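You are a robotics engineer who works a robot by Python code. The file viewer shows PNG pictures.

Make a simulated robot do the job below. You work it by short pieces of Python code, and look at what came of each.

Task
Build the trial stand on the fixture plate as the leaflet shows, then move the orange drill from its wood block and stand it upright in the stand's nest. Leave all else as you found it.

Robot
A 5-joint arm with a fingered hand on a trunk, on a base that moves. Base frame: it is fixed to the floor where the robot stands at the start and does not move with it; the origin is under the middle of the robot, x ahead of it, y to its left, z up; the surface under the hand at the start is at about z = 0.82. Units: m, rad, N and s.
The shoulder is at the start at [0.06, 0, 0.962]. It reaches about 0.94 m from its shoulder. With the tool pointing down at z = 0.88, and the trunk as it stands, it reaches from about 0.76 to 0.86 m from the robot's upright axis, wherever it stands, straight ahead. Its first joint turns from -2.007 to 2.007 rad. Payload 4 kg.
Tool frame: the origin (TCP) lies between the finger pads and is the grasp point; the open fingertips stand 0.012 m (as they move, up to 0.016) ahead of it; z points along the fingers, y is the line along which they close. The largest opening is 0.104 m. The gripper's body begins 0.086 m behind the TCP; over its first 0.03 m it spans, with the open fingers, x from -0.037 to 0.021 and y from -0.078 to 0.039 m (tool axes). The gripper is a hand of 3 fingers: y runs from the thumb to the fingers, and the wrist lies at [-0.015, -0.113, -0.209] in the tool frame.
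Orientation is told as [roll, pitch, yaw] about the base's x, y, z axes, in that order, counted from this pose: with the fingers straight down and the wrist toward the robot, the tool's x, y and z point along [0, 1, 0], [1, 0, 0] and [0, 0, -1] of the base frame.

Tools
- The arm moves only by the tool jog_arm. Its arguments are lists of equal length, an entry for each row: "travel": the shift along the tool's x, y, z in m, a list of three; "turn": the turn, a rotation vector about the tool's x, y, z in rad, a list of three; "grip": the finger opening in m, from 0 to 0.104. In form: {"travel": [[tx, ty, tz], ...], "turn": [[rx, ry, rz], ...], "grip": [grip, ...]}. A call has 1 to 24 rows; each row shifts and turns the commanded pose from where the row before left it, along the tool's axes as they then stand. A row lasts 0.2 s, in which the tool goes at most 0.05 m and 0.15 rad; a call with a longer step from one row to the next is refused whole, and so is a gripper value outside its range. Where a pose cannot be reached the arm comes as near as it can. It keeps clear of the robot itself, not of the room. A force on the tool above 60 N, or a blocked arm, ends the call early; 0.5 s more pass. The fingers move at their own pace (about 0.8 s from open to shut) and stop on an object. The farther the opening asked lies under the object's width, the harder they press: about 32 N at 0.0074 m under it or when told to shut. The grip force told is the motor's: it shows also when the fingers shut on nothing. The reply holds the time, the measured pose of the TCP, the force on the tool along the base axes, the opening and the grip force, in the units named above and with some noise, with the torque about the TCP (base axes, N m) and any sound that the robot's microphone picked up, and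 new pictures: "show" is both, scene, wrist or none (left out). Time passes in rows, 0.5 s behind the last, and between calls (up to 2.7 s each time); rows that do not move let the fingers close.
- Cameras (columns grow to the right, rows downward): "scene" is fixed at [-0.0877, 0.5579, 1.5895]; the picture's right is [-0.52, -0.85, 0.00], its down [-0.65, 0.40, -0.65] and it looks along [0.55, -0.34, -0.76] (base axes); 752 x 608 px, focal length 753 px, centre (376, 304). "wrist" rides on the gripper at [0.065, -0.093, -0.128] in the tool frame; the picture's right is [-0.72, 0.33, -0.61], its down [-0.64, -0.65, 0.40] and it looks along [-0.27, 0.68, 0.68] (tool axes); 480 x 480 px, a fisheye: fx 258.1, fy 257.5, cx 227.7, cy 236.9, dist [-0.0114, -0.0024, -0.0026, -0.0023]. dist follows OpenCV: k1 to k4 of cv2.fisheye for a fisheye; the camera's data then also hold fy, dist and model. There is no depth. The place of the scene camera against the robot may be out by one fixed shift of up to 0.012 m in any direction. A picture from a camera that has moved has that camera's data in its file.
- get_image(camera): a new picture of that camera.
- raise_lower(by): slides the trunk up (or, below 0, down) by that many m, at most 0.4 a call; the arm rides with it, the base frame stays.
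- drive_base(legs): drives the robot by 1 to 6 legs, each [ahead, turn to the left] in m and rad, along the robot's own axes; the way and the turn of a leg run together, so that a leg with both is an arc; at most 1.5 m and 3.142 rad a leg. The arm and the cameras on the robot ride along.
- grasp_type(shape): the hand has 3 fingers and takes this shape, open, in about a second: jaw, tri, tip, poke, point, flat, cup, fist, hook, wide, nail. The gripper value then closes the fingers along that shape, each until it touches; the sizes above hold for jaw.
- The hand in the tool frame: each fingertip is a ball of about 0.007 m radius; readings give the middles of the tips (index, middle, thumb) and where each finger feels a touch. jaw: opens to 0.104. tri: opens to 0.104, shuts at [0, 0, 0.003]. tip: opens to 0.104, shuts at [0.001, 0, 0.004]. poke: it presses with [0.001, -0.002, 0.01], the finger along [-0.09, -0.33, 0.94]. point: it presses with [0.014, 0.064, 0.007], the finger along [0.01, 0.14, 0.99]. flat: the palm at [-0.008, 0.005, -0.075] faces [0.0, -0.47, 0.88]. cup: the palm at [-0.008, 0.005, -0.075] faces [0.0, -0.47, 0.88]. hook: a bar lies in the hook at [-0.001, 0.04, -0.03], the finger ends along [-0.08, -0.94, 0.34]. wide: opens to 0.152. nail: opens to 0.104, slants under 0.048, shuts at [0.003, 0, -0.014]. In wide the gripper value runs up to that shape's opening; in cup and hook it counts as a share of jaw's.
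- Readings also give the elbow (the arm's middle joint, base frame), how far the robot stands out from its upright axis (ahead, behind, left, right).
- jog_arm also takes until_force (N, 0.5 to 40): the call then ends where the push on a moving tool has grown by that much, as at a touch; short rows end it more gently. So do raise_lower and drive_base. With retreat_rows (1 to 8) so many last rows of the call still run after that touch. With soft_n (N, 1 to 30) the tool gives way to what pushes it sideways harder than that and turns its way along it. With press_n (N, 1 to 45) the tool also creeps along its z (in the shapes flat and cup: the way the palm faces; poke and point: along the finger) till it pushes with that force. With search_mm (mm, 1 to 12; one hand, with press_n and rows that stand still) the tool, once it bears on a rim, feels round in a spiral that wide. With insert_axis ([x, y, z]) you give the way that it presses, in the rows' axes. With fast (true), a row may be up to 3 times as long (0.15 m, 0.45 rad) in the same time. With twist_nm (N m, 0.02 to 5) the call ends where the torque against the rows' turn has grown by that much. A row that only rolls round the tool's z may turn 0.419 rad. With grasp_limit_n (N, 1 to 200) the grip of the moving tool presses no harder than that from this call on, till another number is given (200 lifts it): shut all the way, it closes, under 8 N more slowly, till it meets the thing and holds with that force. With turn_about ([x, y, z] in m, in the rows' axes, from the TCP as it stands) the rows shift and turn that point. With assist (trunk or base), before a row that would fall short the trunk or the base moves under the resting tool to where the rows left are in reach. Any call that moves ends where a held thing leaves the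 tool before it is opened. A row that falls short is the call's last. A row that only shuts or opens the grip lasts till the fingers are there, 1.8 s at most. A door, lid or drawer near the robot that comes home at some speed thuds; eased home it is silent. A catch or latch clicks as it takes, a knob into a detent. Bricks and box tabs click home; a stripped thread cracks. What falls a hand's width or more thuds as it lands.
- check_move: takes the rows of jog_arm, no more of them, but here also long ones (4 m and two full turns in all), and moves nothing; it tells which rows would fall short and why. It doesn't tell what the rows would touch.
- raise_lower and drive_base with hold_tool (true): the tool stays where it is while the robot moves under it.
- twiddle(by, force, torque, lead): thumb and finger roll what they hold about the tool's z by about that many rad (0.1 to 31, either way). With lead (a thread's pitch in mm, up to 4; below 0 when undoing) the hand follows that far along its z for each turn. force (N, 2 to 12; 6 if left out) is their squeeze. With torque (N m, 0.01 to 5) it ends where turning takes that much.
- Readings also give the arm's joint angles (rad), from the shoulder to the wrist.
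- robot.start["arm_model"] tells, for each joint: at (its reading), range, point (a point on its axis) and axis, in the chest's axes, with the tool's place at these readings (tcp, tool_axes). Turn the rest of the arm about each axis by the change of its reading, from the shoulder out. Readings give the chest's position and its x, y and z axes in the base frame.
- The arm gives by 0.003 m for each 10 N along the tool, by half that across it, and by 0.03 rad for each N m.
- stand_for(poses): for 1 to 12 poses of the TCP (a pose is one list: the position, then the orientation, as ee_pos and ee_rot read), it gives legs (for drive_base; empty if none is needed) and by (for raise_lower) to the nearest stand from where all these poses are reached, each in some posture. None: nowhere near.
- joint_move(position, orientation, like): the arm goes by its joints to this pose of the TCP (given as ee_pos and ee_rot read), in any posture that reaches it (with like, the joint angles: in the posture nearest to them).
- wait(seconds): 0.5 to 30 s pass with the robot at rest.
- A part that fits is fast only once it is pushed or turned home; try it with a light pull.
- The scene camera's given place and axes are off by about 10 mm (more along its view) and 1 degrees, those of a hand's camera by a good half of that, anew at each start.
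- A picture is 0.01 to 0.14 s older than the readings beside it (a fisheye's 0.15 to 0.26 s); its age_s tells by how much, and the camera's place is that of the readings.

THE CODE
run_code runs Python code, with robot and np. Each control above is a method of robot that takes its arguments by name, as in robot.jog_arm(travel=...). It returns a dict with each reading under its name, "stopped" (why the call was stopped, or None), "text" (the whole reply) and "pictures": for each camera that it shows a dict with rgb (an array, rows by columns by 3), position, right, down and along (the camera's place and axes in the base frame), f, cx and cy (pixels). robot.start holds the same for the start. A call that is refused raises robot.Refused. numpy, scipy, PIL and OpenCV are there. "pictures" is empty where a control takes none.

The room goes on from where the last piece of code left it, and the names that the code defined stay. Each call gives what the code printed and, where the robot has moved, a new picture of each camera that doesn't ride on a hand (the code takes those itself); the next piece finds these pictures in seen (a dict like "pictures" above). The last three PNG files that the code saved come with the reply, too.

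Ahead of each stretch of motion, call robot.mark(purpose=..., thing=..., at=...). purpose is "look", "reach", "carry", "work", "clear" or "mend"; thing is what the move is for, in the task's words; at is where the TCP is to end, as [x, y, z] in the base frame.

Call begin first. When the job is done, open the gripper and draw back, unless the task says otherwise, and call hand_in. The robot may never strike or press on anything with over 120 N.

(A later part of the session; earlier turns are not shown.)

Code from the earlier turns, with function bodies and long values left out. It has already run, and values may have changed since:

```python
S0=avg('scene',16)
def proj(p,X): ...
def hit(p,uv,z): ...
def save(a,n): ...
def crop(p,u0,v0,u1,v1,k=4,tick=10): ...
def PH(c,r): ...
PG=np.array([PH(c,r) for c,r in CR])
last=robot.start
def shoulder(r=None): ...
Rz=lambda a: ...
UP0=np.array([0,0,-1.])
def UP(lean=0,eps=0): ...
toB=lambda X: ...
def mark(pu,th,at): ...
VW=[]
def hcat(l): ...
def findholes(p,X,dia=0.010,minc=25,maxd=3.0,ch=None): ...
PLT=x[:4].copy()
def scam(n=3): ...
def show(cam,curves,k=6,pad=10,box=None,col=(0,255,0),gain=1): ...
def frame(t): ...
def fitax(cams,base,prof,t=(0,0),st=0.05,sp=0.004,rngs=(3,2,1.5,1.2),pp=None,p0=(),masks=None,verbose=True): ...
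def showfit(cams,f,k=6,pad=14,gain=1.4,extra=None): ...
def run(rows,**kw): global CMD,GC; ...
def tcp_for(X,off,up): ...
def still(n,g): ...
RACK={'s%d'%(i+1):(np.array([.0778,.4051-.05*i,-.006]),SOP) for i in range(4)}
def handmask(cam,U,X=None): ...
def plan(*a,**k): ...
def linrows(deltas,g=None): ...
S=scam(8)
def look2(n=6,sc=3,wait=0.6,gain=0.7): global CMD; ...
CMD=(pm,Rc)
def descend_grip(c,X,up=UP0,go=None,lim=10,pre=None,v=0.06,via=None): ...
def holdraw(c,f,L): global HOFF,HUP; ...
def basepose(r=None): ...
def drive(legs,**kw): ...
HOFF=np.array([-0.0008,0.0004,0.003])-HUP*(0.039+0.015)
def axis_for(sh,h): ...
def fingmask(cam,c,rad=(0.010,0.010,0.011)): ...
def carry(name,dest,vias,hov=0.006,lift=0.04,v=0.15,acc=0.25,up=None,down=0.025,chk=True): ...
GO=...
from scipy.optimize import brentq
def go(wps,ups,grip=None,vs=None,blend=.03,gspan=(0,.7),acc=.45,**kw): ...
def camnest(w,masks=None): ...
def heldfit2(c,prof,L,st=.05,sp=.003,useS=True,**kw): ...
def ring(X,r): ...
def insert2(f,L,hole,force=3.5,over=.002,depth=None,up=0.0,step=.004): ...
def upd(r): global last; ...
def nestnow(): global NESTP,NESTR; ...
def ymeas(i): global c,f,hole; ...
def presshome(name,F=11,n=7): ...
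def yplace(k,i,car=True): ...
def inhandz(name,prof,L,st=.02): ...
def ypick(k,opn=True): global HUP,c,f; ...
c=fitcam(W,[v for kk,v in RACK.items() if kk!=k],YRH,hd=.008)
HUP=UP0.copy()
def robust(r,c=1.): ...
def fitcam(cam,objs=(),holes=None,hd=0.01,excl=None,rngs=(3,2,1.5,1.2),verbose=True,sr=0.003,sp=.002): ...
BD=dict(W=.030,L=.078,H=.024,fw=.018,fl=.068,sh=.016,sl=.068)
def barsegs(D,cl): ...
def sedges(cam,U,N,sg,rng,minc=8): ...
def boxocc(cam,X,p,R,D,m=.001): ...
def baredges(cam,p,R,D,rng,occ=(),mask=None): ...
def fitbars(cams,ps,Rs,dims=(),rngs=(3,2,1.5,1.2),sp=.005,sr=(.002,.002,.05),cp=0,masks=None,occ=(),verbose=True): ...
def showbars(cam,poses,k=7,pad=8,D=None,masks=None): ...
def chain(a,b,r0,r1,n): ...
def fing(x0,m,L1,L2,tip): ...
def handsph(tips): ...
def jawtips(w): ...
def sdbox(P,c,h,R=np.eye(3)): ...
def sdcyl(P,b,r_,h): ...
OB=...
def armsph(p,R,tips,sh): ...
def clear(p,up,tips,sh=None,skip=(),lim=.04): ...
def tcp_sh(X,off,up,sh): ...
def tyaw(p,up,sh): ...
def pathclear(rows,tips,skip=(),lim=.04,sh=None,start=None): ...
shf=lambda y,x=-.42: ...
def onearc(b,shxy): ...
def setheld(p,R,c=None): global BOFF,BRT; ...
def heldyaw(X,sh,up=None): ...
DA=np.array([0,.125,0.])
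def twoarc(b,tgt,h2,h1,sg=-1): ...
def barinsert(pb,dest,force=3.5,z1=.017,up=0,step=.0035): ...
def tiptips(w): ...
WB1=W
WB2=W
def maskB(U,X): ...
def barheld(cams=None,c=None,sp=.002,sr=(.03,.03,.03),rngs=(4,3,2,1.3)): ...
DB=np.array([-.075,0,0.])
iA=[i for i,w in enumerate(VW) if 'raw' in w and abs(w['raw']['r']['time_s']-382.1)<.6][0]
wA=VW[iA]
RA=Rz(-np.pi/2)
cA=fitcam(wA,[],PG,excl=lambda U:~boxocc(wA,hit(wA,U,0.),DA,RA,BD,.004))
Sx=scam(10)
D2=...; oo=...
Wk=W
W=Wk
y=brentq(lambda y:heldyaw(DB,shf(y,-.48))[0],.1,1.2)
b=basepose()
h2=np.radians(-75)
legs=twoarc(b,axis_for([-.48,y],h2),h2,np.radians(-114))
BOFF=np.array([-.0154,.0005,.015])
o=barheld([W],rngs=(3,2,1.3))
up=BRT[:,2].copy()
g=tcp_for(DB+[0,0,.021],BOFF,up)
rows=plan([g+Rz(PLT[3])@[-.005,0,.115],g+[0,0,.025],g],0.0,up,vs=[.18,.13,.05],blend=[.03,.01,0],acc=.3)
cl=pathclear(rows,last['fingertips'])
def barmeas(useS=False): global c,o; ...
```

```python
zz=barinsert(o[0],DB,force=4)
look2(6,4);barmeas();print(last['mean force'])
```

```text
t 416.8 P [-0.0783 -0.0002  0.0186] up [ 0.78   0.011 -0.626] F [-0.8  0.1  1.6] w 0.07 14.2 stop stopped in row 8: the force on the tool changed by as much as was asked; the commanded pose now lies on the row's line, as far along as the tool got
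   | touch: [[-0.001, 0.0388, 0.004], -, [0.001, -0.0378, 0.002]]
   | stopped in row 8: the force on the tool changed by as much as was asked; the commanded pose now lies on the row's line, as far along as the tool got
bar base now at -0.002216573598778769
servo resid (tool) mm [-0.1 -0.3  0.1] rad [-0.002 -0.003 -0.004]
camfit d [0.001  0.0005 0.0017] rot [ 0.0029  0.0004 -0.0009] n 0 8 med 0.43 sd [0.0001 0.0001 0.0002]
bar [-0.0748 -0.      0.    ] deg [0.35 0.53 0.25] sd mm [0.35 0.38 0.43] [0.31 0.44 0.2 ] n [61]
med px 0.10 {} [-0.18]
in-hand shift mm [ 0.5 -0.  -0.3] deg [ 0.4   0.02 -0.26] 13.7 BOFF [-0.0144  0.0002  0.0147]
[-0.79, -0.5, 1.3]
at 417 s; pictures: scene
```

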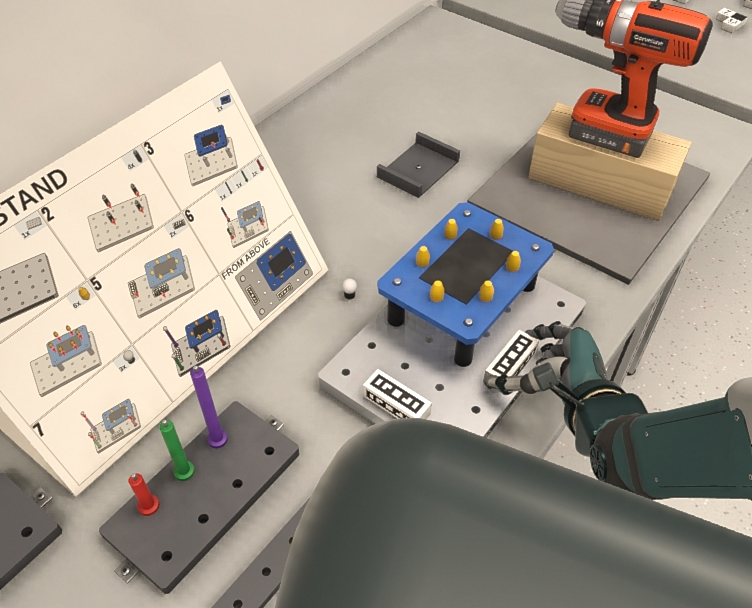

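```python
print({k:(v[0],v[1]) for k,v in RACK.items()})
OB['barB']=lambda P:sdbox(P,[-.075,0,.012],[.014,.038,.012])
mark('clear','marker bar',CMD[0]+[0,0,.05]);run(still(1,.088))
PHT={'red':.0665,'green':.0995,'purple':.1345}
def ptop(k):return max(h for h,r_ in RACK[k][1] if r_>.006)
k='purple';XP=RACK[k][0]+[0,0,ptop(k)-.011];g=tcp_for(XP,GO,UP0);mark('reach','purple post',g);u0=CMD[1].T@[0,0,1]
rows=plan([CMD[0]+Rz(PLT[3])@[-.004,0,.05],toB([-.04,.08,.16]),g+[0,0,.065],g+[0,0,.032]],.034,[u0,UP(25),UP0,UP0],vs=[.1,.2,.22,.07],blend=[.015,.05,.025,0],gspan=(.3,.8))
cl=pathclear(rows,tiptips);print(cl,len(rows['grip']),robot.check_move(**rows)['text'].split('\n')[0]);assert min(v[0] for kk,v in cl.items() if kk not in('barB','plate'))>10
run(rows);look2(6,4)
c=fitcam(W,[v for kk,v in RACK.items() if kk!=k],PG,excl=lambda U:~boxocc(W,hit(W,U,0.),DA,RA,BD,.004))
f=fitax([c,S],RACK[k][0],RACK[k][1],masks=[lambda U,X:handmask(c,U),fingmask(S,c)],st=.02,sp=np.array([.001,.001,.0005]));f['cams']=[c,S]
save(showfit(f['cams'],f,5,14),'a.png')
```

```text
{'red': (array([ 0.1326,  0.3801, -0.006 ]), [(0, 0.011), (0.003, 0.011), (0.00301, 0.007), (0.0605, 0.007), (0.06051, 0.0025), (0.0683, 0.0025)]), 'green': (array([ 0.1326,  0.3301, -0.006 ]), [(0, 0.011), (0.003, 0.011), (0.00301, 0.007), (0.0935, 0.007), (0.09351, 0.0025), (0.1, 0.0025)]), 'purple': (array([ 0.1326,  0.2801, -0.006 ]), [(0, 0.011), (0.003, 0.011), (0.00301, 0.007), (0.1285, 0.007), (0.12851, 0.0025), (0.1388, 0.0025)])}
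t 418.5 P [-0.0782 -0.0004  0.0182] up [ 0.779  0.011 -0.627] F [-0.5  1.   0.4] w 0.088 0.0 stop None
   | mean force: [-0.11, -0.48, 0.77]
{'table': (38, 37, 0), 'plate': (17, 37, 0), 'nest': (18, 12, 3), 'barB': (6, 37, 0), 'ypins': (21, 12, 4), 'purple': (14, 12, 18)} 19 every row is in reach
t 422.7 P [0.1351 0.28   0.1472] up [-0.002 -0.    -1.   ] F [0.4 0.4 0.4] w 0.034 0.0 stop None
servo resid (tool) mm [0.2 2.  0.1] rad [-0.    -0.    -0.001]
camfit d [ 0.0002 -0.0006  0.0012] rot [-0.0015  0.0021 -0.0001] n 132 4 med 0.25 sd [0.0004 0.0002 0.0005]
fit [ 0.1337  0.2794 -0.0041] tilt [-0.019  0.012] bias [-0.26 -0.34] [] n [132, 144] med px 0.10 sd [0.0002 0.0002 0.0005 0.0017 0.0013]
at 423 s; pictures: scene, a.png
```

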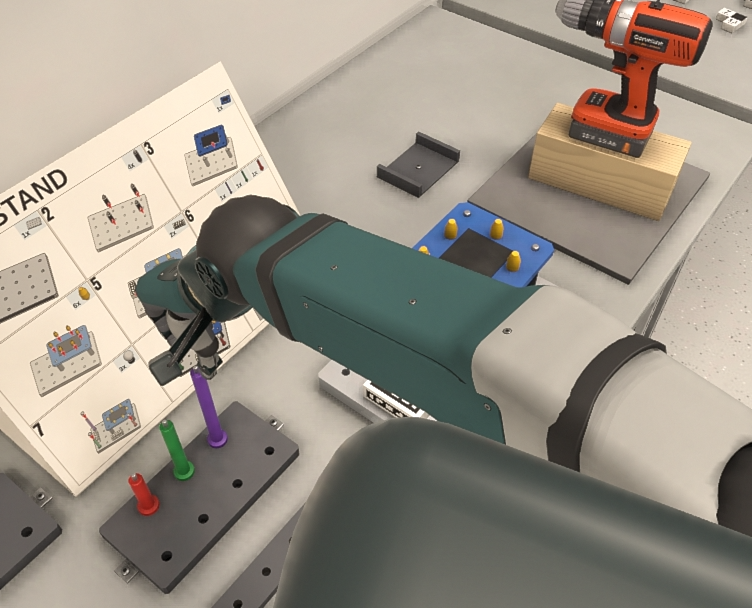

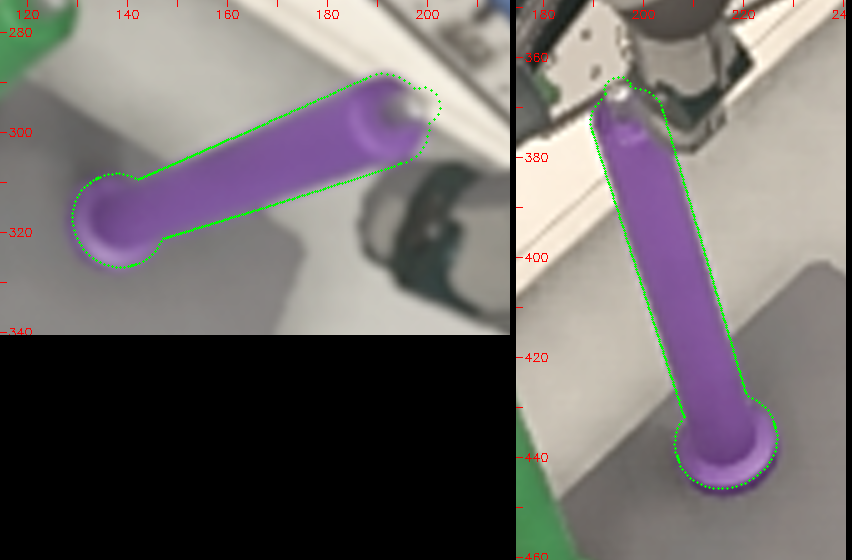

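```python
def ppost(h,fh,r_,pl):return [(0,.011),(fh,.011),(fh+1e-5,r_),(h,r_),(h+1e-5,.0025),(h+pl,.0025)]
for kk,h0 in(('purple',.1285),('green',.0935),('red',.0605)):
    cs=[c,S0 if 'position' in S0 and abs(S0['position'][2]-.73)<.05 else S,VW[71]['S']]
    ff=fitax([c,VW[71]['S']],RACK[kk][0],None,pp=ppost,p0=(h0,.004,.007,.008),st=.0005,sp=np.array([.001,.001,.0003]),masks=[lambda U,X:handmask(c,U),None],rngs=(2,1.5,1.2))
    ff['cams']=[c,VW[71]['S']]
    if kk=='purple':save(showfit(ff['cams'],ff,9,8),'a.png')
    PHT[kk]=ff
save(hcat([crop(WB1,360,85,410,145,12,10),crop(WB1,375,175,415,215,12,10)]),'b.png')
```

```text
fit [ 0.1329  0.28   -0.0022] tilt [-0. -0.] bias [-0.3  -0.24] [0.1243 0.001  0.0069 0.0079] n [137, 156] med px 0.09 sd [0.0002 0.0001 0.0005 0.0005 0.0005]
fit [ 0.1328  0.33   -0.0018] tilt [-0.    -0.002] bias [-0.11 -0.13] [0.0884 0.     0.0068 0.007 ] n [131, 142] med px 0.11 sd [0.0002 0.0001 0.0005 0.0005 0.0011]
fit [ 0.1325  0.38   -0.0057] tilt [-0.  0.] bias [-0.05 -0.1 ] [0.0581 0.0047 0.0069 0.008 ] n [77, 84] med px 0.15 sd [0.0001 0.0001 0.0004 0.0006 0.0006]
at 423 s; pictures: a.png, b.png
```

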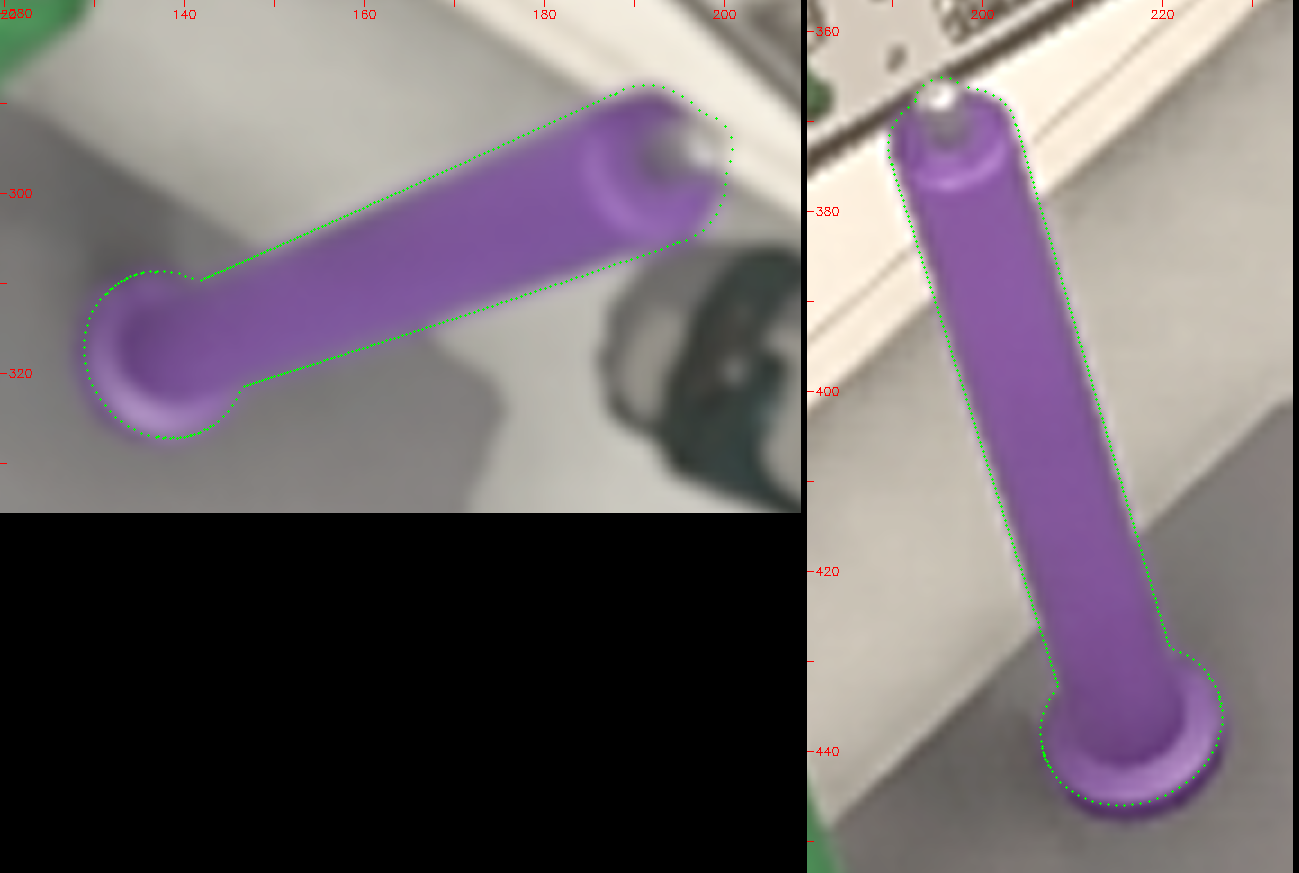

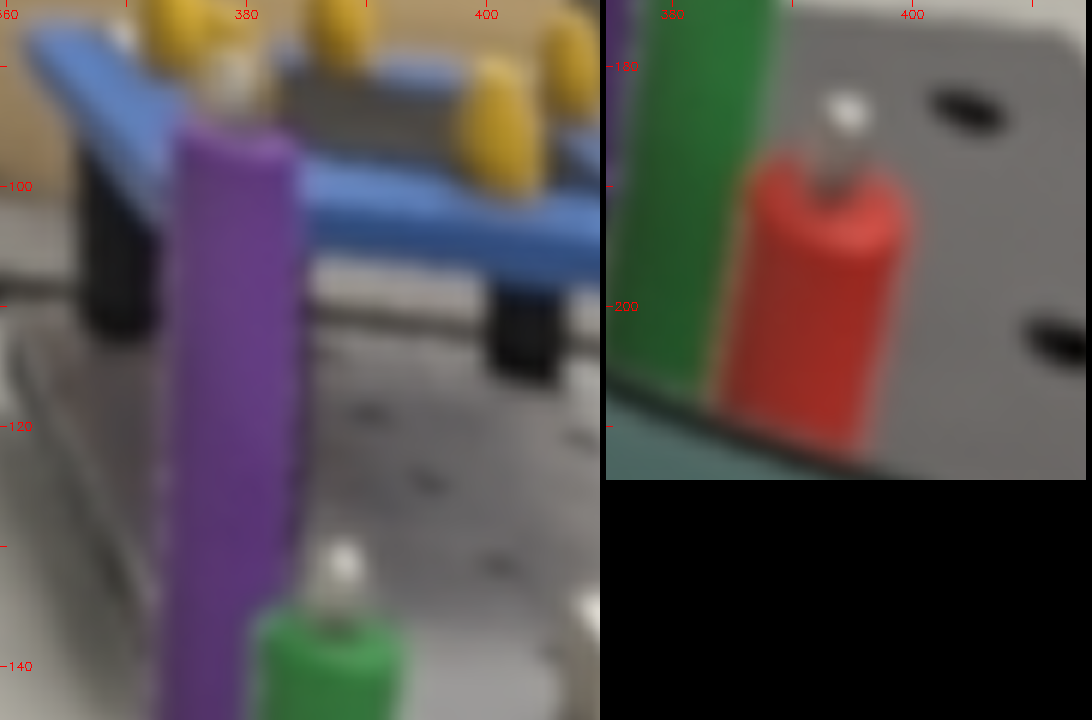

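```python
PHt={'purple':.128,'green':.093,'red':.058}
def prof_dark(k):return [(.004,.011)]+ppost(PHt[k],.005,.0069,.008)[1:]
def prof_full(k):return ppost(PHt[k],.005,.0069,.008)
for kk in PHt:RACK[kk]=(np.array([.1327,RACK[kk][0][1]-.0001,-.006]),prof_dark(kk) if kk!='red' else prof_full(kk))
LP=.014
exA=lambda U:~boxocc(W,hit(W,U,0.),DA,RA,BD,.004)&~boxocc(W,hit(W,U,0.),DB,np.eye(3),BD,.004)
def pgrip(k,up=UP0):
    global c,f
    c=fitcam(W,list(RACK.values()),PG,excl=exA)
    descend_grip(c,RACK[k][0]+[0,0,PHt[k]-.011],up=up,lim=10,pre=.024)
    look2(6,4,wait=.6);print(last['grip_force'],last['fingertips'],last['touch'])
    c=fitcam(W,[v for kk,v in RACK.items() if kk!=k],np.vstack([PG,PRH]),excl=exA)
    f=fitax([c,S],RACK[k][0],RACK[k][1],st=.01,sp=np.array([.0005,.0005,.0003]),masks=[lambda U,X:handmask(c,U),fingmask(S,c)]);f['cams']=[c,S]
    holdraw(c,f,LP);a=frame(f['t'])[:,2];gp=f['base']+a*((c['TP']+c['TR']@[0,0,.003]-f['base'])@a);print('grip pt',c['TR'].T@(gp-c['TP']),'HOFF',HOFF,HUP.round(3))
PRH=np.array([[.0757,.255+.05*j,-.006] for j in range(4)]);print(hit(VW[71]['S'],[[269,451],[237,484],[203,518.5],[167,556]],-.006))
PRH=hit(VW[71]['S'],[[269,451],[237,484],[203,518.5],[167,556]],-.006);PRH=findholes(VW[71]['S'],PRH,.01,maxd=3,minc=10,ch=2);PRH=hit(VW[71]['S'],PRH[1],-.006);print(PRH)
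pgrip('purple');save(showfit(f['cams'],f,5,14),'a.png')
```

```text
[[ 0.077   0.2559 -0.006 ]
 [ 0.0768  0.3059 -0.006 ]
 [ 0.0771  0.3553 -0.006 ]
 [ 0.0767  0.4049 -0.006 ]]
[[ 0.0774  0.2554 -0.006 ]
 [ 0.0774  0.3052 -0.006 ]
 [ 0.0774  0.3552 -0.006 ]
 [ 0.0775  0.4051 -0.006 ]]
camfit d [ 0.0002 -0.0007  0.001 ] rot [-0.0019  0.0024  0.    ] n 218 4 med 0.18 sd [0.0003 0.0002 0.0004]
t 424.4 P [0.1322 0.2794 0.1122] up [ 0.001  0.001 -1.   ] F [0.7 0.5 0.2] w 0.0343 0.2 stop None
t 426.7 P [0.1323 0.2794 0.1124] up [ 0.001  0.002 -1.   ] F [ 0.6 -0.2 -0.4] w 0.0119 10.2 stop None
   | mean force: [-0.02, 0.01, 0.19]
   | touch: [[0.0016, 0.0058, 0.0039], -, [-0.0002, -0.008, 0.0018]]
[[0.0003, 0.0098, 0.0035], [-0.0081, -0.0041, -0.0515], [-0.0005, -0.0136, 0.0019]]
servo resid (tool) mm [-1.3  1.5  1. ] rad [-0.002 -0.     0.001]
10.3 [[0.0003, 0.0098, 0.0035], [-0.0078, -0.0035, -0.0575], [-0.0003, -0.0141, 0.0032]] [[0.0009, 0.0055, 0.0039], None, [-0.0001, -0.0084, 0.0029]]
camfit d [-0.0003  0.0005  0.0017] rot [0.001  0.0022 0.0013] n 133 8 med 0.27 sd [0.0003 0.0001 0.0003]
fit [ 0.1321  0.2802 -0.0053] tilt [-0.013  0.003] bias [-0.21 -0.13] [] n [111, 114] med px 0.13 sd [0.0002 0.0002 0.0005 0.0037 0.0024]
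grip pt [ 0.0005 -0.0015  0.003 ] HOFF [0.0001 0.0003 0.1335] [ 0.004 -0.014 -1.   ]
at 427 s; pictures: scene, a.png
```

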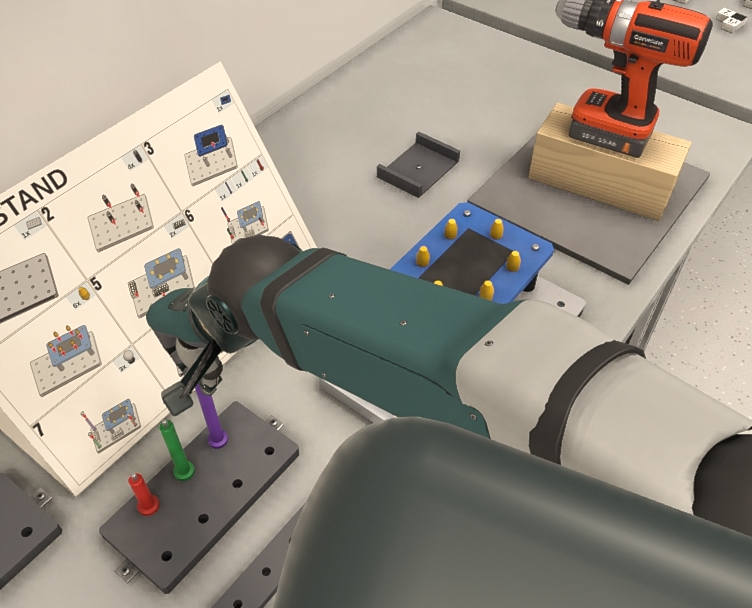

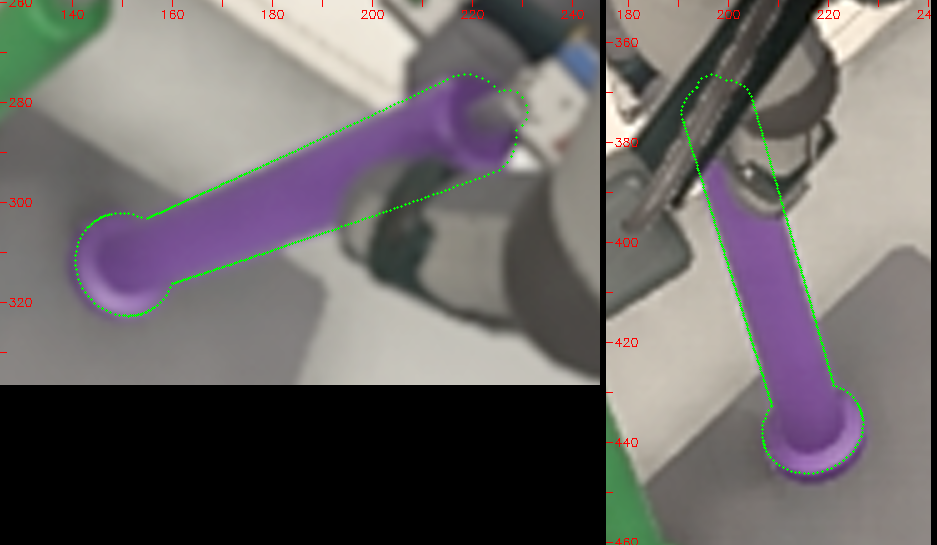

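```python
def pset(k):
    global HG,GP
    a=frame(f['t'])[:,2];HG=(c['TP']+c['TR']@[0,0,.003]-f['base'])@a-.0004;GP=c['TR'].T@(f['base']+a*HG-c['TP'])
def pmeas(k,hole,useS=False,look_=True):
    global c,f
    if look_:look2(6,4,wait=.6)
    a=W['TR']@HUP;b0=W['TP']+W['TR']@HOFF
    segs=np.array([proj(W,b0+a*h_) for h_ in np.linspace(0,PHt[k]+LP,25)])
    c=fitcam(W,[v for kk,v in RACK.items() if kk!=k],np.vstack([PG,PRH]),excl=lambda U:exA(U)&(np.linalg.norm(U[:,None]-segs[None],axis=2).min(1)>17))
    pr=[(h_-HG,r_) for h_,r_ in prof_full(k)];a=c['TR']@HUP
    f=fitax([c,S] if useS else [c],c['TP']+c['TR']@GP,pr,t=a[:2],st=.03,sp=np.array([.0007,.0007,.0003]),masks=[lambda U,X:handmask(c,U),fingmask(S,c)],rngs=(4,3,2,1.3))
    a=frame(f['t'])[:,2];print('grip pt',c['TR'].T@(f['base']-c['TP']),last['touch']);f['base']=f['base']-HG*a;f['prof']=prof_full(k);f['cams']=[c,S]
    print('tip-hole',f['base']-LP*a-hole,'tilt',f['t'].round(3))
pset('purple');print(HG,GP);del RACK['purple'];del OB['purple']
hole=PH(0,0);print(hole)
carry('purple post',hole,[[.1,.2,.175]],hov=.006,lift=.05,v=.14,acc=.25,down=.02)
pmeas('purple',hole)
save(showfit(f['cams'],f,6,24,extra=[ring(hole,.005),ring(f['base']-LP*frame(f['t'])[:,2],.0045)]),'a.png')
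```

```text
0.1160916870987521 [ 0.0005 -0.0015  0.0034]
[0.075 0.125 0.   ]
t 430.4 P [0.0757 0.1239 0.1408] up [ 0.002 -0.018 -1.   ] F [0.2 0.  0.5] w 0.0109 10.3 stop None
   | touch: [[0.0013, 0.006, 0.0036], -, [0.001, -0.0081, 0.0032]]
servo resid (tool) mm [-0.2  1.7 -0.1] rad [ 0.004 -0.001 -0.003]
camfit d [-0.0003  0.0002  0.0023] rot [-0.002  -0.0021 -0.0001] n 5 9 med 0.23 sd [0.0004 0.0002 0.0003]
fit [0.0752 0.1256 0.1395] tilt [ 0.012 -0.017] bias [-0.31] [] n [114] med px 0.10 sd [0.0002 0.0003 0.0003 0.0019 0.002 ]
grip pt [ 0.001  -0.001   0.0034] [[0.002, 0.0046, 0.004], None, [0.0016, -0.0082, 0.0027]]
tip-hole [-0.0014  0.0027  0.0094] tilt [ 0.012 -0.017]
at 431 s; pictures: scene, a.png
```

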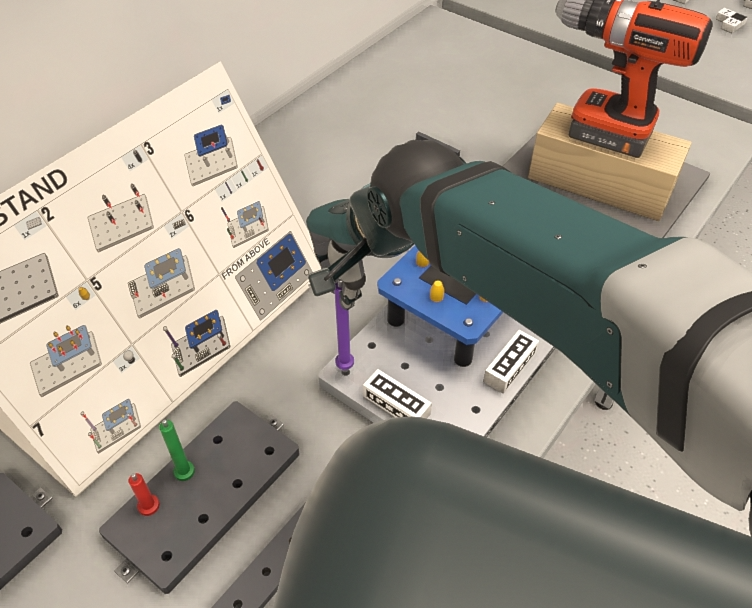

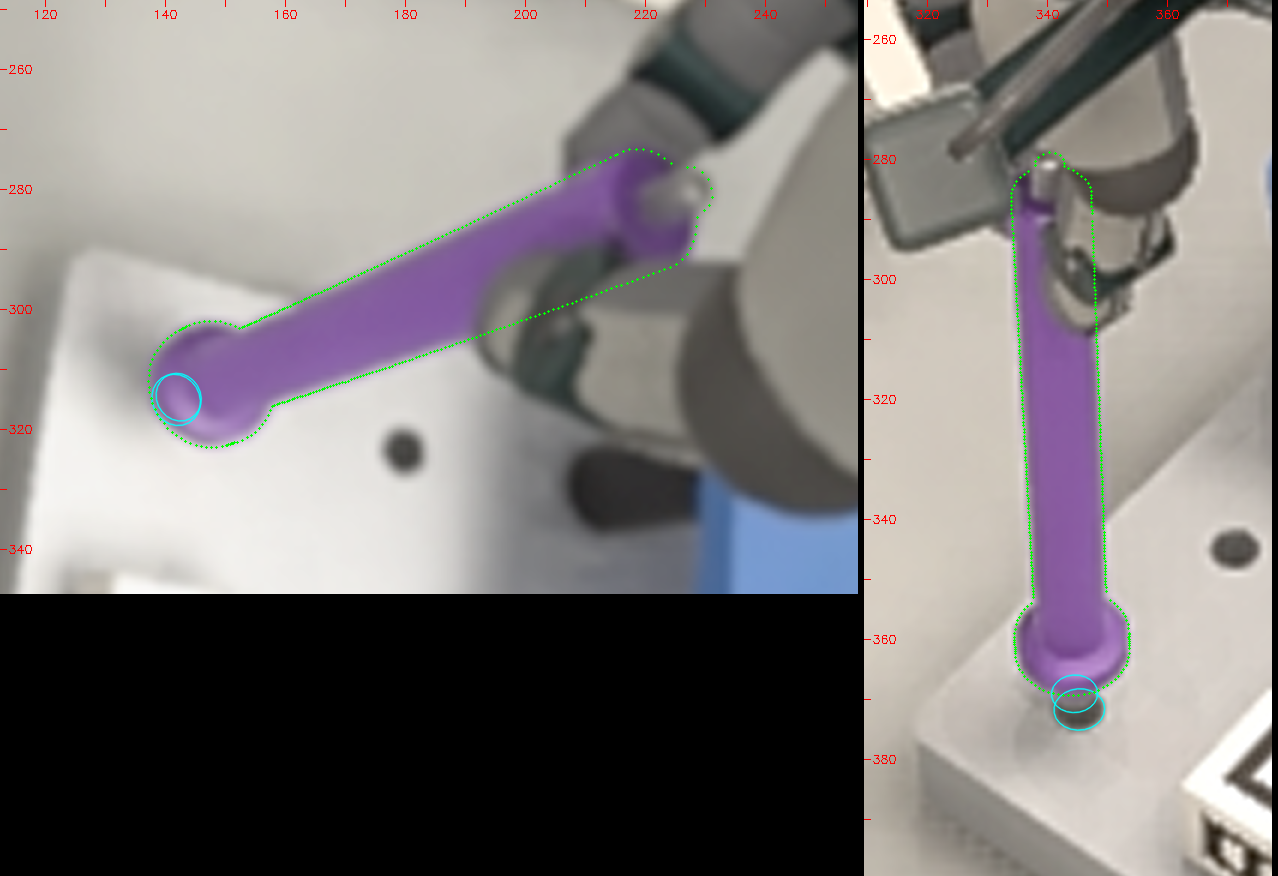

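```python
ok=insert2(f,LP,hole,force=3.5,over=.003);print(ok)
pmeas('purple',hole);print(f['base']-hole,last['mean force'])
save(showfit(f['cams'],f,6,24,extra=[ring(hole,.011)]),'a.png')
```

```text
t 433.1 P [0.0774 0.122  0.119 ] up [-0.001 -0.016 -1.   ] F [0.3 0.3 1.6] w 0.0112 10.1 stop stopped in row 7: the force on the tool changed by as much as was asked; the commanded pose now lies on the row's line, as far along as the tool got
   | touch: [[0.0025, 0.0049, 0.0042], -, [0.0009, -0.0078, 0.0021]]
   | stopped in row 7: the force on the tool changed by as much as was asked; the commanded pose now lies on the row's line, as far along as the tool got
tip now at [-0.0001  0.0002 -0.0122] wanted depth -0.014
True
servo resid (tool) mm [ 0.4  0.6 -0.5] rad [ 0.003 -0.004 -0.002]
camfit d [-0.0001  0.      0.0016] rot [-0.0004 -0.0033  0.0007] n 0 9 med 0.34 sd [0.0003 0.0002 0.0003]
fit [0.0768 0.123  0.1172] tilt [ 0.015 -0.02 ] bias [-0.27] [] n [115] med px 0.10 sd [0.0002 0.0003 0.0003 0.0019 0.0019]
grip pt [ 0.0007 -0.0006  0.0034] [[0.0019, 0.006, 0.0037], None, [0.0012, -0.0074, 0.0027]]
tip-hole [-0.0001  0.0006 -0.0128] tilt [ 0.015 -0.02 ]
[0.0001 0.0003 0.0012] [-0.01, 0.15, 1.08]
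at 434 s; pictures: scene, a.png
```

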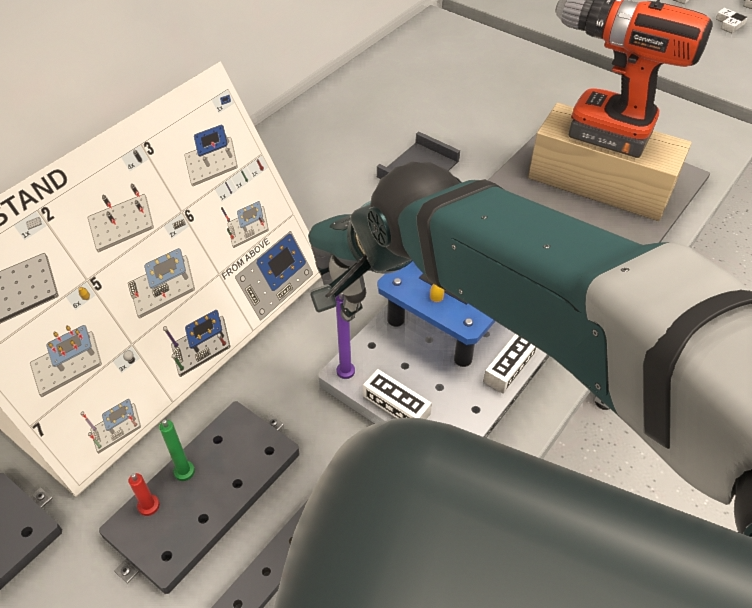

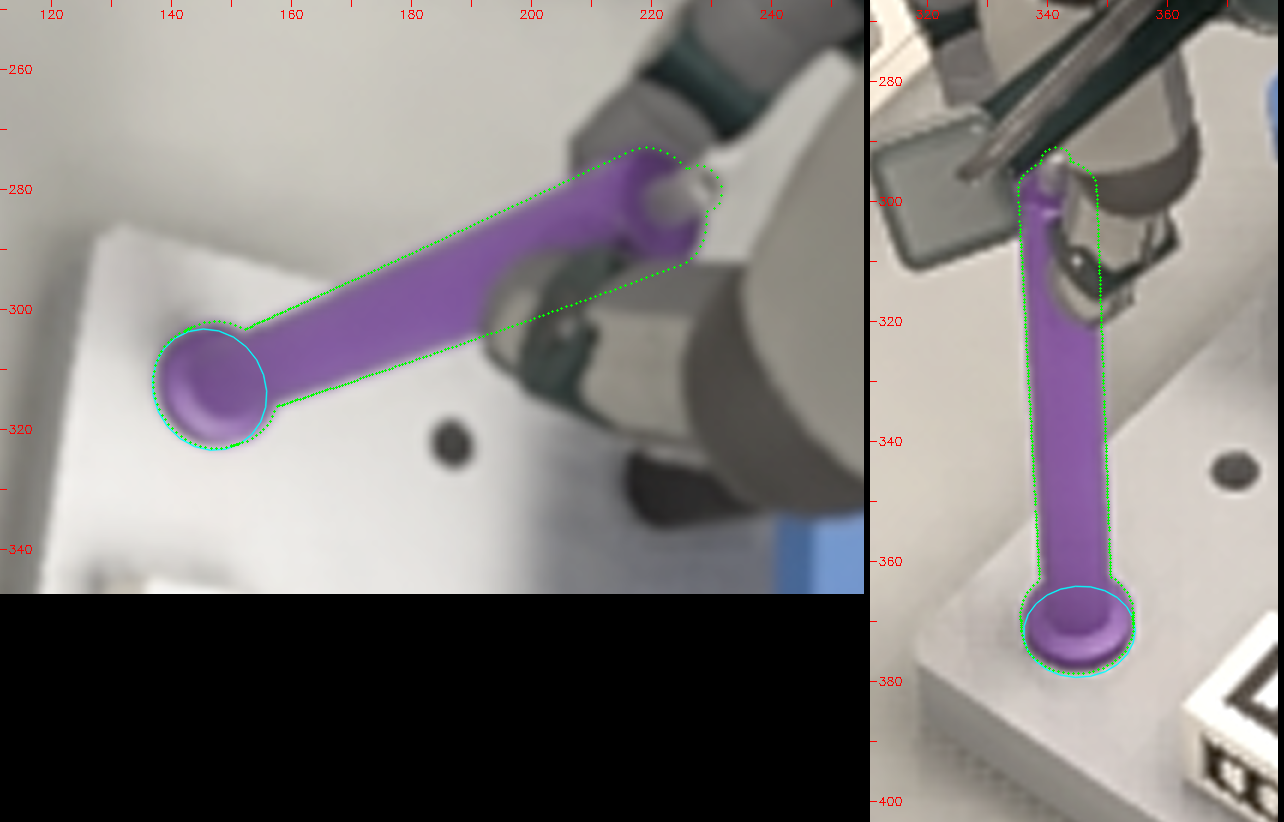

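```python
mark('work','purple post',CMD[0]-[0,0,.001])
r=run(linrows([[-.0016,.0021,-.0008]]+[[0,0,-.0017]]*6),until_force=10)
pmeas('purple',hole);print(f['base']-hole,last['mean force'])
```

```text
t 435.5 P [0.0751 0.1245 0.1194] up [ 0.001 -0.011 -1.   ] F [0.  0.1 3. ] w 0.0109 10.3 stop stopped in row 6: the force on the tool changed by as much as was asked; the commanded pose now lies on the row's line, as far along as the tool got
   | touch: [[0.0016, 0.0057, 0.0045], -, [0.0014, -0.0085, 0.0019]]
   | stopped in row 6: the force on the tool changed by as much as was asked; the commanded pose now lies on the row's line, as far along as the tool got
servo resid (tool) mm [ 0.6  0.3 -2.9] rad [-0.004 -0.002 -0.003]
camfit d [ 0.0001 -0.0003  0.0008] rot [-0.0004 -0.0023  0.0004] n 0 9 med 0.29 sd [0.0003 0.0002 0.0003]
fit [0.0753 0.1247 0.1168] tilt [ 0.003 -0.006] bias [-0.28] [] n [113] med px 0.08 sd [0.0002 0.0003 0.0003 0.0018 0.002 ]
grip pt [ 0.0004 -0.      0.0034] [[0.0009, 0.0061, 0.0038], None, [0.001, -0.0083, 0.0022]]
tip-hole [-0.0002  0.0005 -0.0133] tilt [ 0.003 -0.006]
[-0.0001  0.0004  0.0007] [0.4, -0.3, 3.23]
at 436 s; pictures: scene
```

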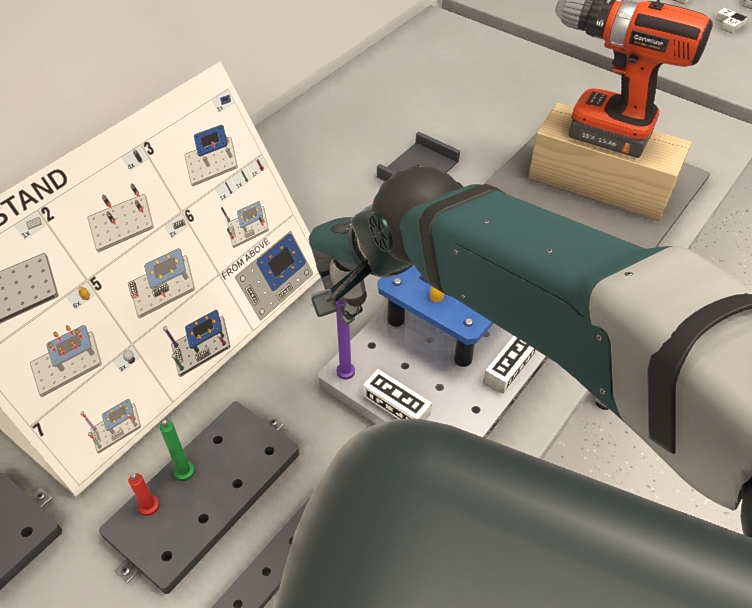

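```python
OB['purple']=lambda P:sdcyl(P,[.075,.125,0],.007,.137)
def preach(k,vias,up=UP0,rise=.045):
    XP=RACK[k][0]+[0,0,PHt[k]-.011];g=tcp_for(XP,GO,up);mark('reach',k+' post',g);u0=CMD[1].T@[0,0,1];n=len(vias)
    rows=plan([CMD[0]+[0,0,rise]]+[toB(v) for v in vias]+[g+[0,0,.062],g+[0,0,.032]],.034,[u0]+[up]*(n+2),vs=[.1]+[.22]*(n+1)+[.07],blend=[.012]+[.05]*n+[.02,0])
    cl=pathclear(rows,tiptips);t=robot.check_move(**{a:v[:24] for a,v in rows.items()})['text'].split('\n')[0];print(cl,t);assert 'every row' in t and min(v[0] for v in cl.values() if v[2]>1)>8
    run(rows);look2(6,4)
mark('clear','purple post',CMD[0]+[0,0,.045]);run(still(1,.03))
preach('green',[])
pgrip('green');assert last['touch'][0] and last['touch'][2] and abs(f['t']).max()<.04
pset('green');del RACK['green'];del OB['green'];HUP=HUP*.4+UP0*.6;HUP/=np.linalg.norm(HUP);HOFF=GP-HUP*(HG+LP)
hole=PH(0,3);print(hole)
carry('green post',hole,[[-.02,.22,.15]],hov=.005,lift=.055,v=.15,acc=.25,down=.03)
pmeas('green',hole)
save(showfit(f['cams'],f,6,24,extra=[ring(hole,.005),ring(f['base']-LP*frame(f['t'])[:,2],.0045)]),'a.png')
```

```text
t 437.6 P [0.0764 0.1252 0.1184] up [ 0.003 -0.011 -1.   ] F [0.6 0.4 0.4] w 0.0312 0.1 stop None
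   | mean force: [0.11, 0.08, 1.16]
{'purple': (10, 12, 0), 'green': (14, 12, 9)} every row is in reach
t 440.0 P [0.1347 0.33   0.1096] up [-0.003  0.    -1.   ] F [ 0.2 -0.3  0.8] w 0.0336 0.0 stop None
servo resid (tool) mm [ 0.8  2.3 -0.3] rad [-0.002 -0.002 -0.003]
camfit d [-0.0002 -0.0009  0.0012] rot [-0.0005  0.0008  0.0003] n 124 1 med 0.19 sd [0.0004 0.0002 0.0006]
t 441.5 P [0.1331 0.3305 0.0787] up [-0.002  0.001 -1.   ] F [0.7 0.6 0.3] w 0.0336 0.0 stop None
t 443.4 P [0.1331 0.3305 0.0785] up [-0.001  0.002 -1.   ] F [-0.5 -0.2 -0.3] w 0.0125 9.9 stop None
   | mean force: [0.09, -0.09, 0.38]
   | touch: [[0.0001, 0.007, 0.0041], -, [0.0007, -0.0079, 0.0027]]
[[0.001, 0.0105, 0.0039], [-0.0089, -0.004, -0.0483], [0.0001, -0.0128, 0.003]]
servo resid (tool) mm [ 0.5  2.2 -0.1] rad [-0.001 -0.001 -0.001]
10.3 [[0.0014, 0.0109, 0.0035], [-0.0081, -0.0028, -0.0539], [-0.0001, -0.0123, 0.002]] [[0.0008, 0.0068, 0.0031], None, [-0.0012, -0.0075, 0.0023]]
camfit d [-0.001  -0.0005  0.0017] rot [-0.0006  0.001  -0.0007] n 55 6 med 0.25 sd [0.0003 0.0001 0.0003]
fit [ 0.1323  0.33   -0.0059] tilt [ 0.01  -0.008] bias [-0.26 -0.2 ] [] n [79, 74] med px 0.12 sd [0.0002 0.0001 0.0003 0.0041 0.0021]
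grip pt [-0.0006  0.0011  0.003 ] HOFF [ 0.0003 -0.      0.1002] [-0.009  0.011 -1.   ]
[-0.075  0.125  0.   ]
t 448.1 P [-0.0757  0.126   0.1064] up [-0.004  0.004 -1.   ] F [-0.4  0.4  0.1] w 0.0122 10.2 stop None
   | touch: [[0.0006, 0.0071, 0.0031], -, [0.0001, -0.0062, 0.0038]]
servo resid (tool) mm [ 1.  1. -1.] rad [0.001 0.    0.   ]
camfit d [-0.0011  0.0006  0.0012] rot [ 0.0006 -0.0002 -0.0007] n 11 6 med 0.20 sd [0.0003 0.0005 0.0004]
fit [-0.0765  0.1266  0.1043] tilt [ 0.007 -0.018] bias [-0.32] [] n [71] med px 0.12 sd [0.0002 0.0003 0.0003 0.0031 0.0034]
grip pt [0.0001 0.0008 0.0035] [[0.0015, 0.0073, 0.0025], None, [0.0001, -0.0074, 0.0024]]
tip-hole [-0.0022  0.0033  0.0075] tilt [ 0.007 -0.018]
at 449 s; pictures: scene, a.png
```

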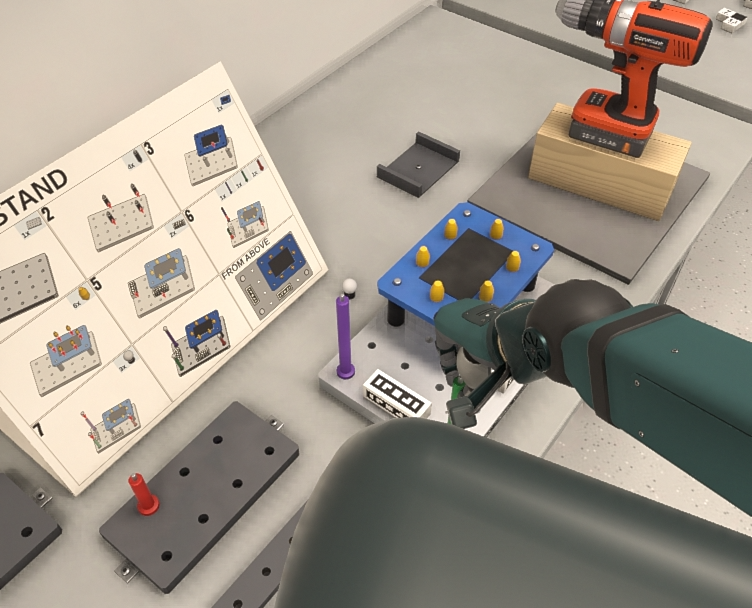

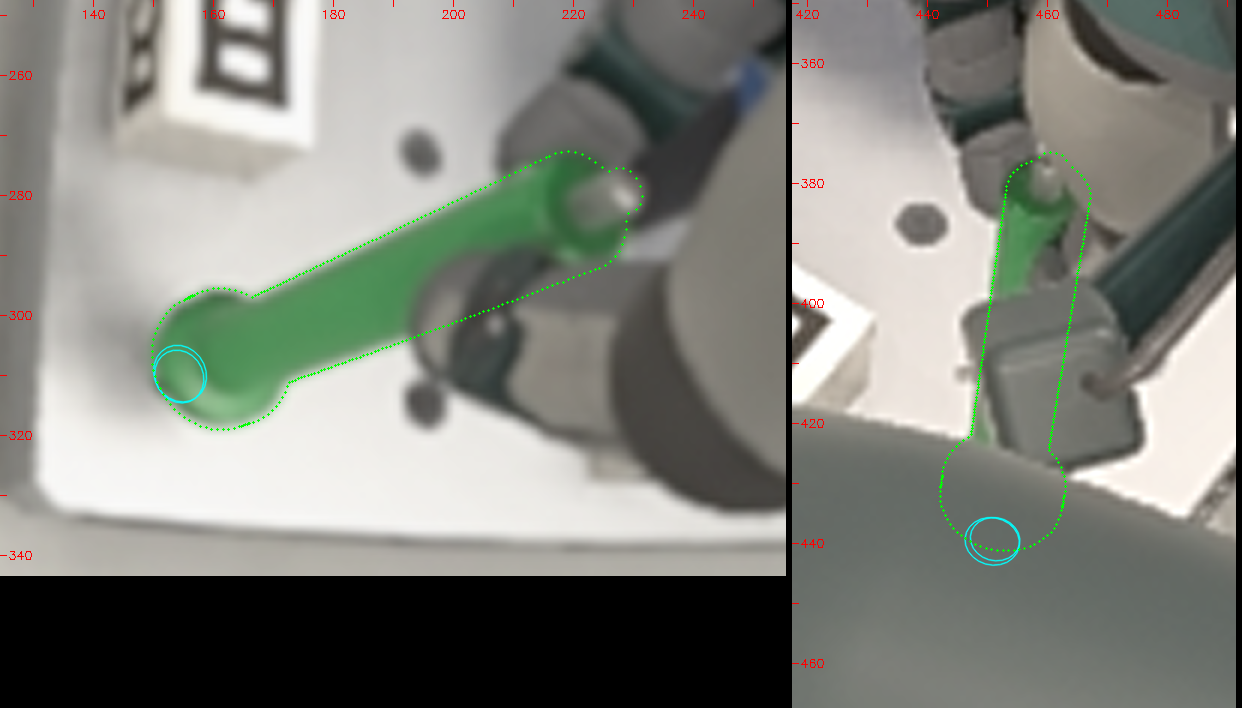

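```python
f['base']=f['base']-[-.0001,.0003,.0005]
ok=insert2(f,LP,hole,force=4,over=.003);print(ok)
pmeas('green',hole);print(f['base']-hole,last['mean force'])
```

```text
t 450.9 P [-0.0744  0.1245  0.0857] up [-0.005  0.005 -1.   ] F [ 0.  -0.2  1.8] w 0.0121 10.9 stop stopped in row 7: the force on the tool changed by as much as was asked; the commanded pose now lies on the row's line, as far along as the tool got
   | touch: [[0.0011, 0.0067, 0.0028], -, [-0.001, -0.0071, 0.0031]]
   | stopped in row 7: the force on the tool changed by as much as was asked; the commanded pose now lies on the row's line, as far along as the tool got
tip now at [-0.0004  0.0011 -0.0138] wanted depth -0.014
True
servo resid (tool) mm [ 1.8 -0.1 -1.1] rad [ 0.001 -0.001  0.001]
camfit d [-0.0005 -0.0003  0.0007] rot [ 0.0019  0.0006 -0.0013] n 0 5 med 0.35 sd [0.0003 0.0005 0.0004]
fit [-0.074   0.1234  0.0829] tilt [ 0.016 -0.018] bias [-0.28] [] n [79] med px 0.10 sd [0.0002 0.0003 0.0003 0.0031 0.0033]
grip pt [-0.0002  0.0013  0.0035] [[0.0013, 0.007, 0.0039], None, [-0.0002, -0.0076, 0.003]]
tip-hole [-0.0005  0.0002 -0.0139] tilt [ 0.016 -0.018]
[-0.0003 -0.0001  0.0001] [-0.01, 0.04, 2.02]
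at 452 s; pictures: scene
```

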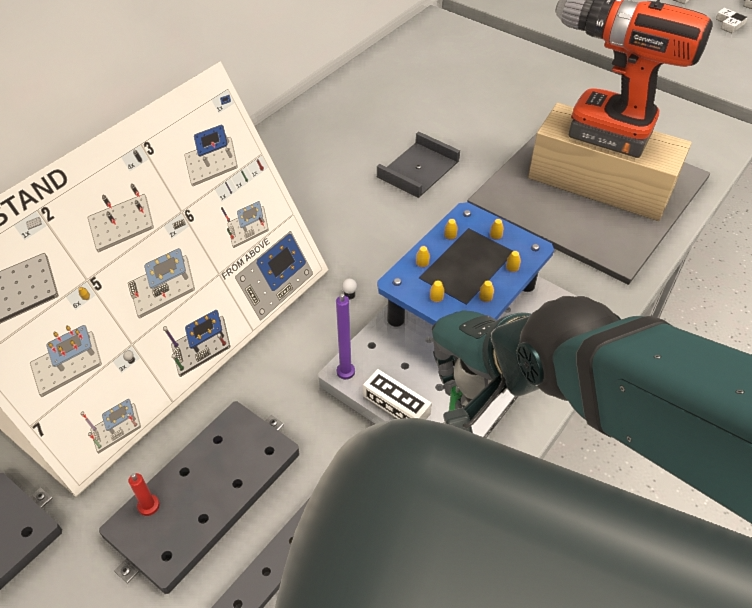

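```python
OB['green']=lambda P:sdcyl(P,[-.075,.125,0],.007,.102)
for be in(0,15,25,35):
    up=UP(be);print(be,clear(tcp_for(PH(5,3)+[0,0,.047],GO,up),up,tiptips(.03)),clear(tcp_for(RACK['red'][0]+[0,0,.047],GO,up),up,tiptips(.034)))
```

```text
0 {'nest': (-4, 7), 'standoffs': (13, 7)} {'red': (10, 22)}
15 {'nest': (12, 9), 'standoffs': (29, 12)} {'red': (10, 12)}
25 {'nest': (19, 9), 'standoffs': (33, 12)} {'red': (10, 12)}
35 {'nest': (24, 11), 'standoffs': (36, 12)} {'red': (10, 12)}
at 452 s; pictures: none, as the robot has not moved
```

```python
upR=UP(22)
mark('clear','green post',CMD[0]+[0,0,.045]);run(still(1,.03))
preach('red',[[-.02,.24,.14]],up=upR)
pgrip('red',upR);assert last['touch'][0] and last['touch'][2] and abs(f['t']).max()<.04
pset('red');del RACK['red'];del OB['red'];HUP=HUP*.4+upR*.6;HUP/=np.linalg.norm(HUP);HOFF=GP-HUP*(HG+LP)
hole=PH(5,3);print(hole)
g=tcp_for(hole+[0,0,.005],HOFF,HUP);mark('carry','red post',g-[0,0,.019]);p=CMD[0];u0=CMD[1].T@[0,0,1]
rows=plan([p+[0,0,.016],p+[0,0,.05],toB([.03,.22,.19]),toB([-.05,-.02,.19]),g+[0,0,.11],g+[0,0,.025],g],0.0,[u0,u0]+[HUP]*5,vs=[.03,.08,.17,.17,.15,.12,.05],blend=[.002,.012,.05,.05,.025,.01,0],acc=.28)
cl=pathclear(rows,last['fingertips']);print(cl,len(rows['grip']),robot.check_move(**{a:v[:24] for a,v in rows.items()})['text'].split('\n')[0]);assert min(v[0] for v in cl.values())>12
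run(rows)
pmeas('red',hole)
save(showfit(f['cams'],f,7,24,extra=[ring(hole,.005),ring(f['base']-LP*frame(f['t'])[:,2],.0045)]),'a.png')
```

```text
t 452.8 P [-0.0735  0.1235  0.0847] up [-0.005  0.002 -1.   ] F [0.5 0.4 0.3] w 0.0323 0.0 stop None
   | mean force: [-0.21, -0.06, 0.56]
{'green': (8, 37, 0), 'red': (13, 12, 12)} every row is in reach
t 455.8 P [0.1329 0.3773 0.0748] up [ 0.374 -0.    -0.928] F [-0.4 -0.5 -0.3] w 0.0353 0.1 stop None
servo resid (tool) mm [0.4 1.5 1.3] rad [-0.001 -0.001  0.001]
camfit d [0.0007 0.0001 0.0008] rot [-0.      0.0003 -0.    ] n 18 0 med 0.15 sd [0.0008 0.0005 0.0017]
t 457.4 P [0.1301 0.3788 0.045 ] up [ 0.374  0.002 -0.927] F [0.4 0.6 0.3] w 0.0353 0.1 stop None
t 459.5 P [0.1303 0.3786 0.045 ] up [ 0.374  0.002 -0.928] F [1.  0.1 0.2] w 0.0108 10.3 stop None
   | mean force: [-0.01, -0.06, 0.2]
   | touch: [[-0.0002, 0.0071, 0.003], -, [0.0014, -0.0068, 0.0027]]
[[0.001, 0.0108, 0.0035], [-0.0093, -0.0035, -0.0521], [0.0003, -0.012, 0.0031]]
servo resid (tool) mm [ 0.5  0.4 -0.3] rad [-0.001 -0.001 -0.001]
10.7 [[0.0011, 0.0126, 0.0032], [-0.0083, -0.004, -0.0573], [0.0003, -0.012, 0.0031]] [[0.0004, 0.0063, 0.0031], None, [0.0016, -0.0068, 0.0036]]
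camfit d [ 0.0008 -0.0004  0.0014] rot [ 0.0009  0.0001 -0.0015] n 0 4 med 0.31 sd [0.0002 0.0002 0.0005]
fit [ 0.1337  0.38   -0.006 ] tilt [ 0.    -0.017] bias [-0.14 -0.01] [] n [22, 26] med px 0.12 sd [0.0002 0.0001 0.0003 0.0098 0.0073]
grip pt [0.0007 0.002  0.0033] HOFF [-0.0222  0.0014  0.0627] [ 0.36   0.009 -0.933]
[-0.075 -0.125  0.   ]
{'nest': (19, 11, 27), 'standoffs': (30, 12, 27)} 28 every row is in reach
t 466.6 P [-0.0762 -0.1216  0.0711] up [ 0.371  0.006 -0.929] F [ 0.   0.  -0.4] w 0.0073 9.7 stop None
   | touch: [[0.002, 0.0077, 0.0048], -, [0.0013, -0.005, 0.0035]]
servo resid (tool) mm [ 1.7 -1.4 -0.6] rad [-0.003  0.003 -0.002]
camfit d [0.0005 0.0001 0.0057] rot [ 0.0015 -0.0008 -0.0025] n 0 3 med 0.58 sd [0.0004 0.0003 0.0007]
fit [-0.0737 -0.1227  0.0741] tilt [ 0.015 -0.083] bias [-0.07] [] n [23] med px 0.11 sd [0.0003 0.0009 0.0003 0.0063 0.0209]
grip pt [0.0006 0.0017 0.0037] [[0.0009, 0.0082, 0.0038], None, [0.001, -0.0055, 0.0027]]
tip-hole [0.0003 0.0076 0.0111] tilt [ 0.015 -0.083]
at 467 s; pictures: scene, a.png
```

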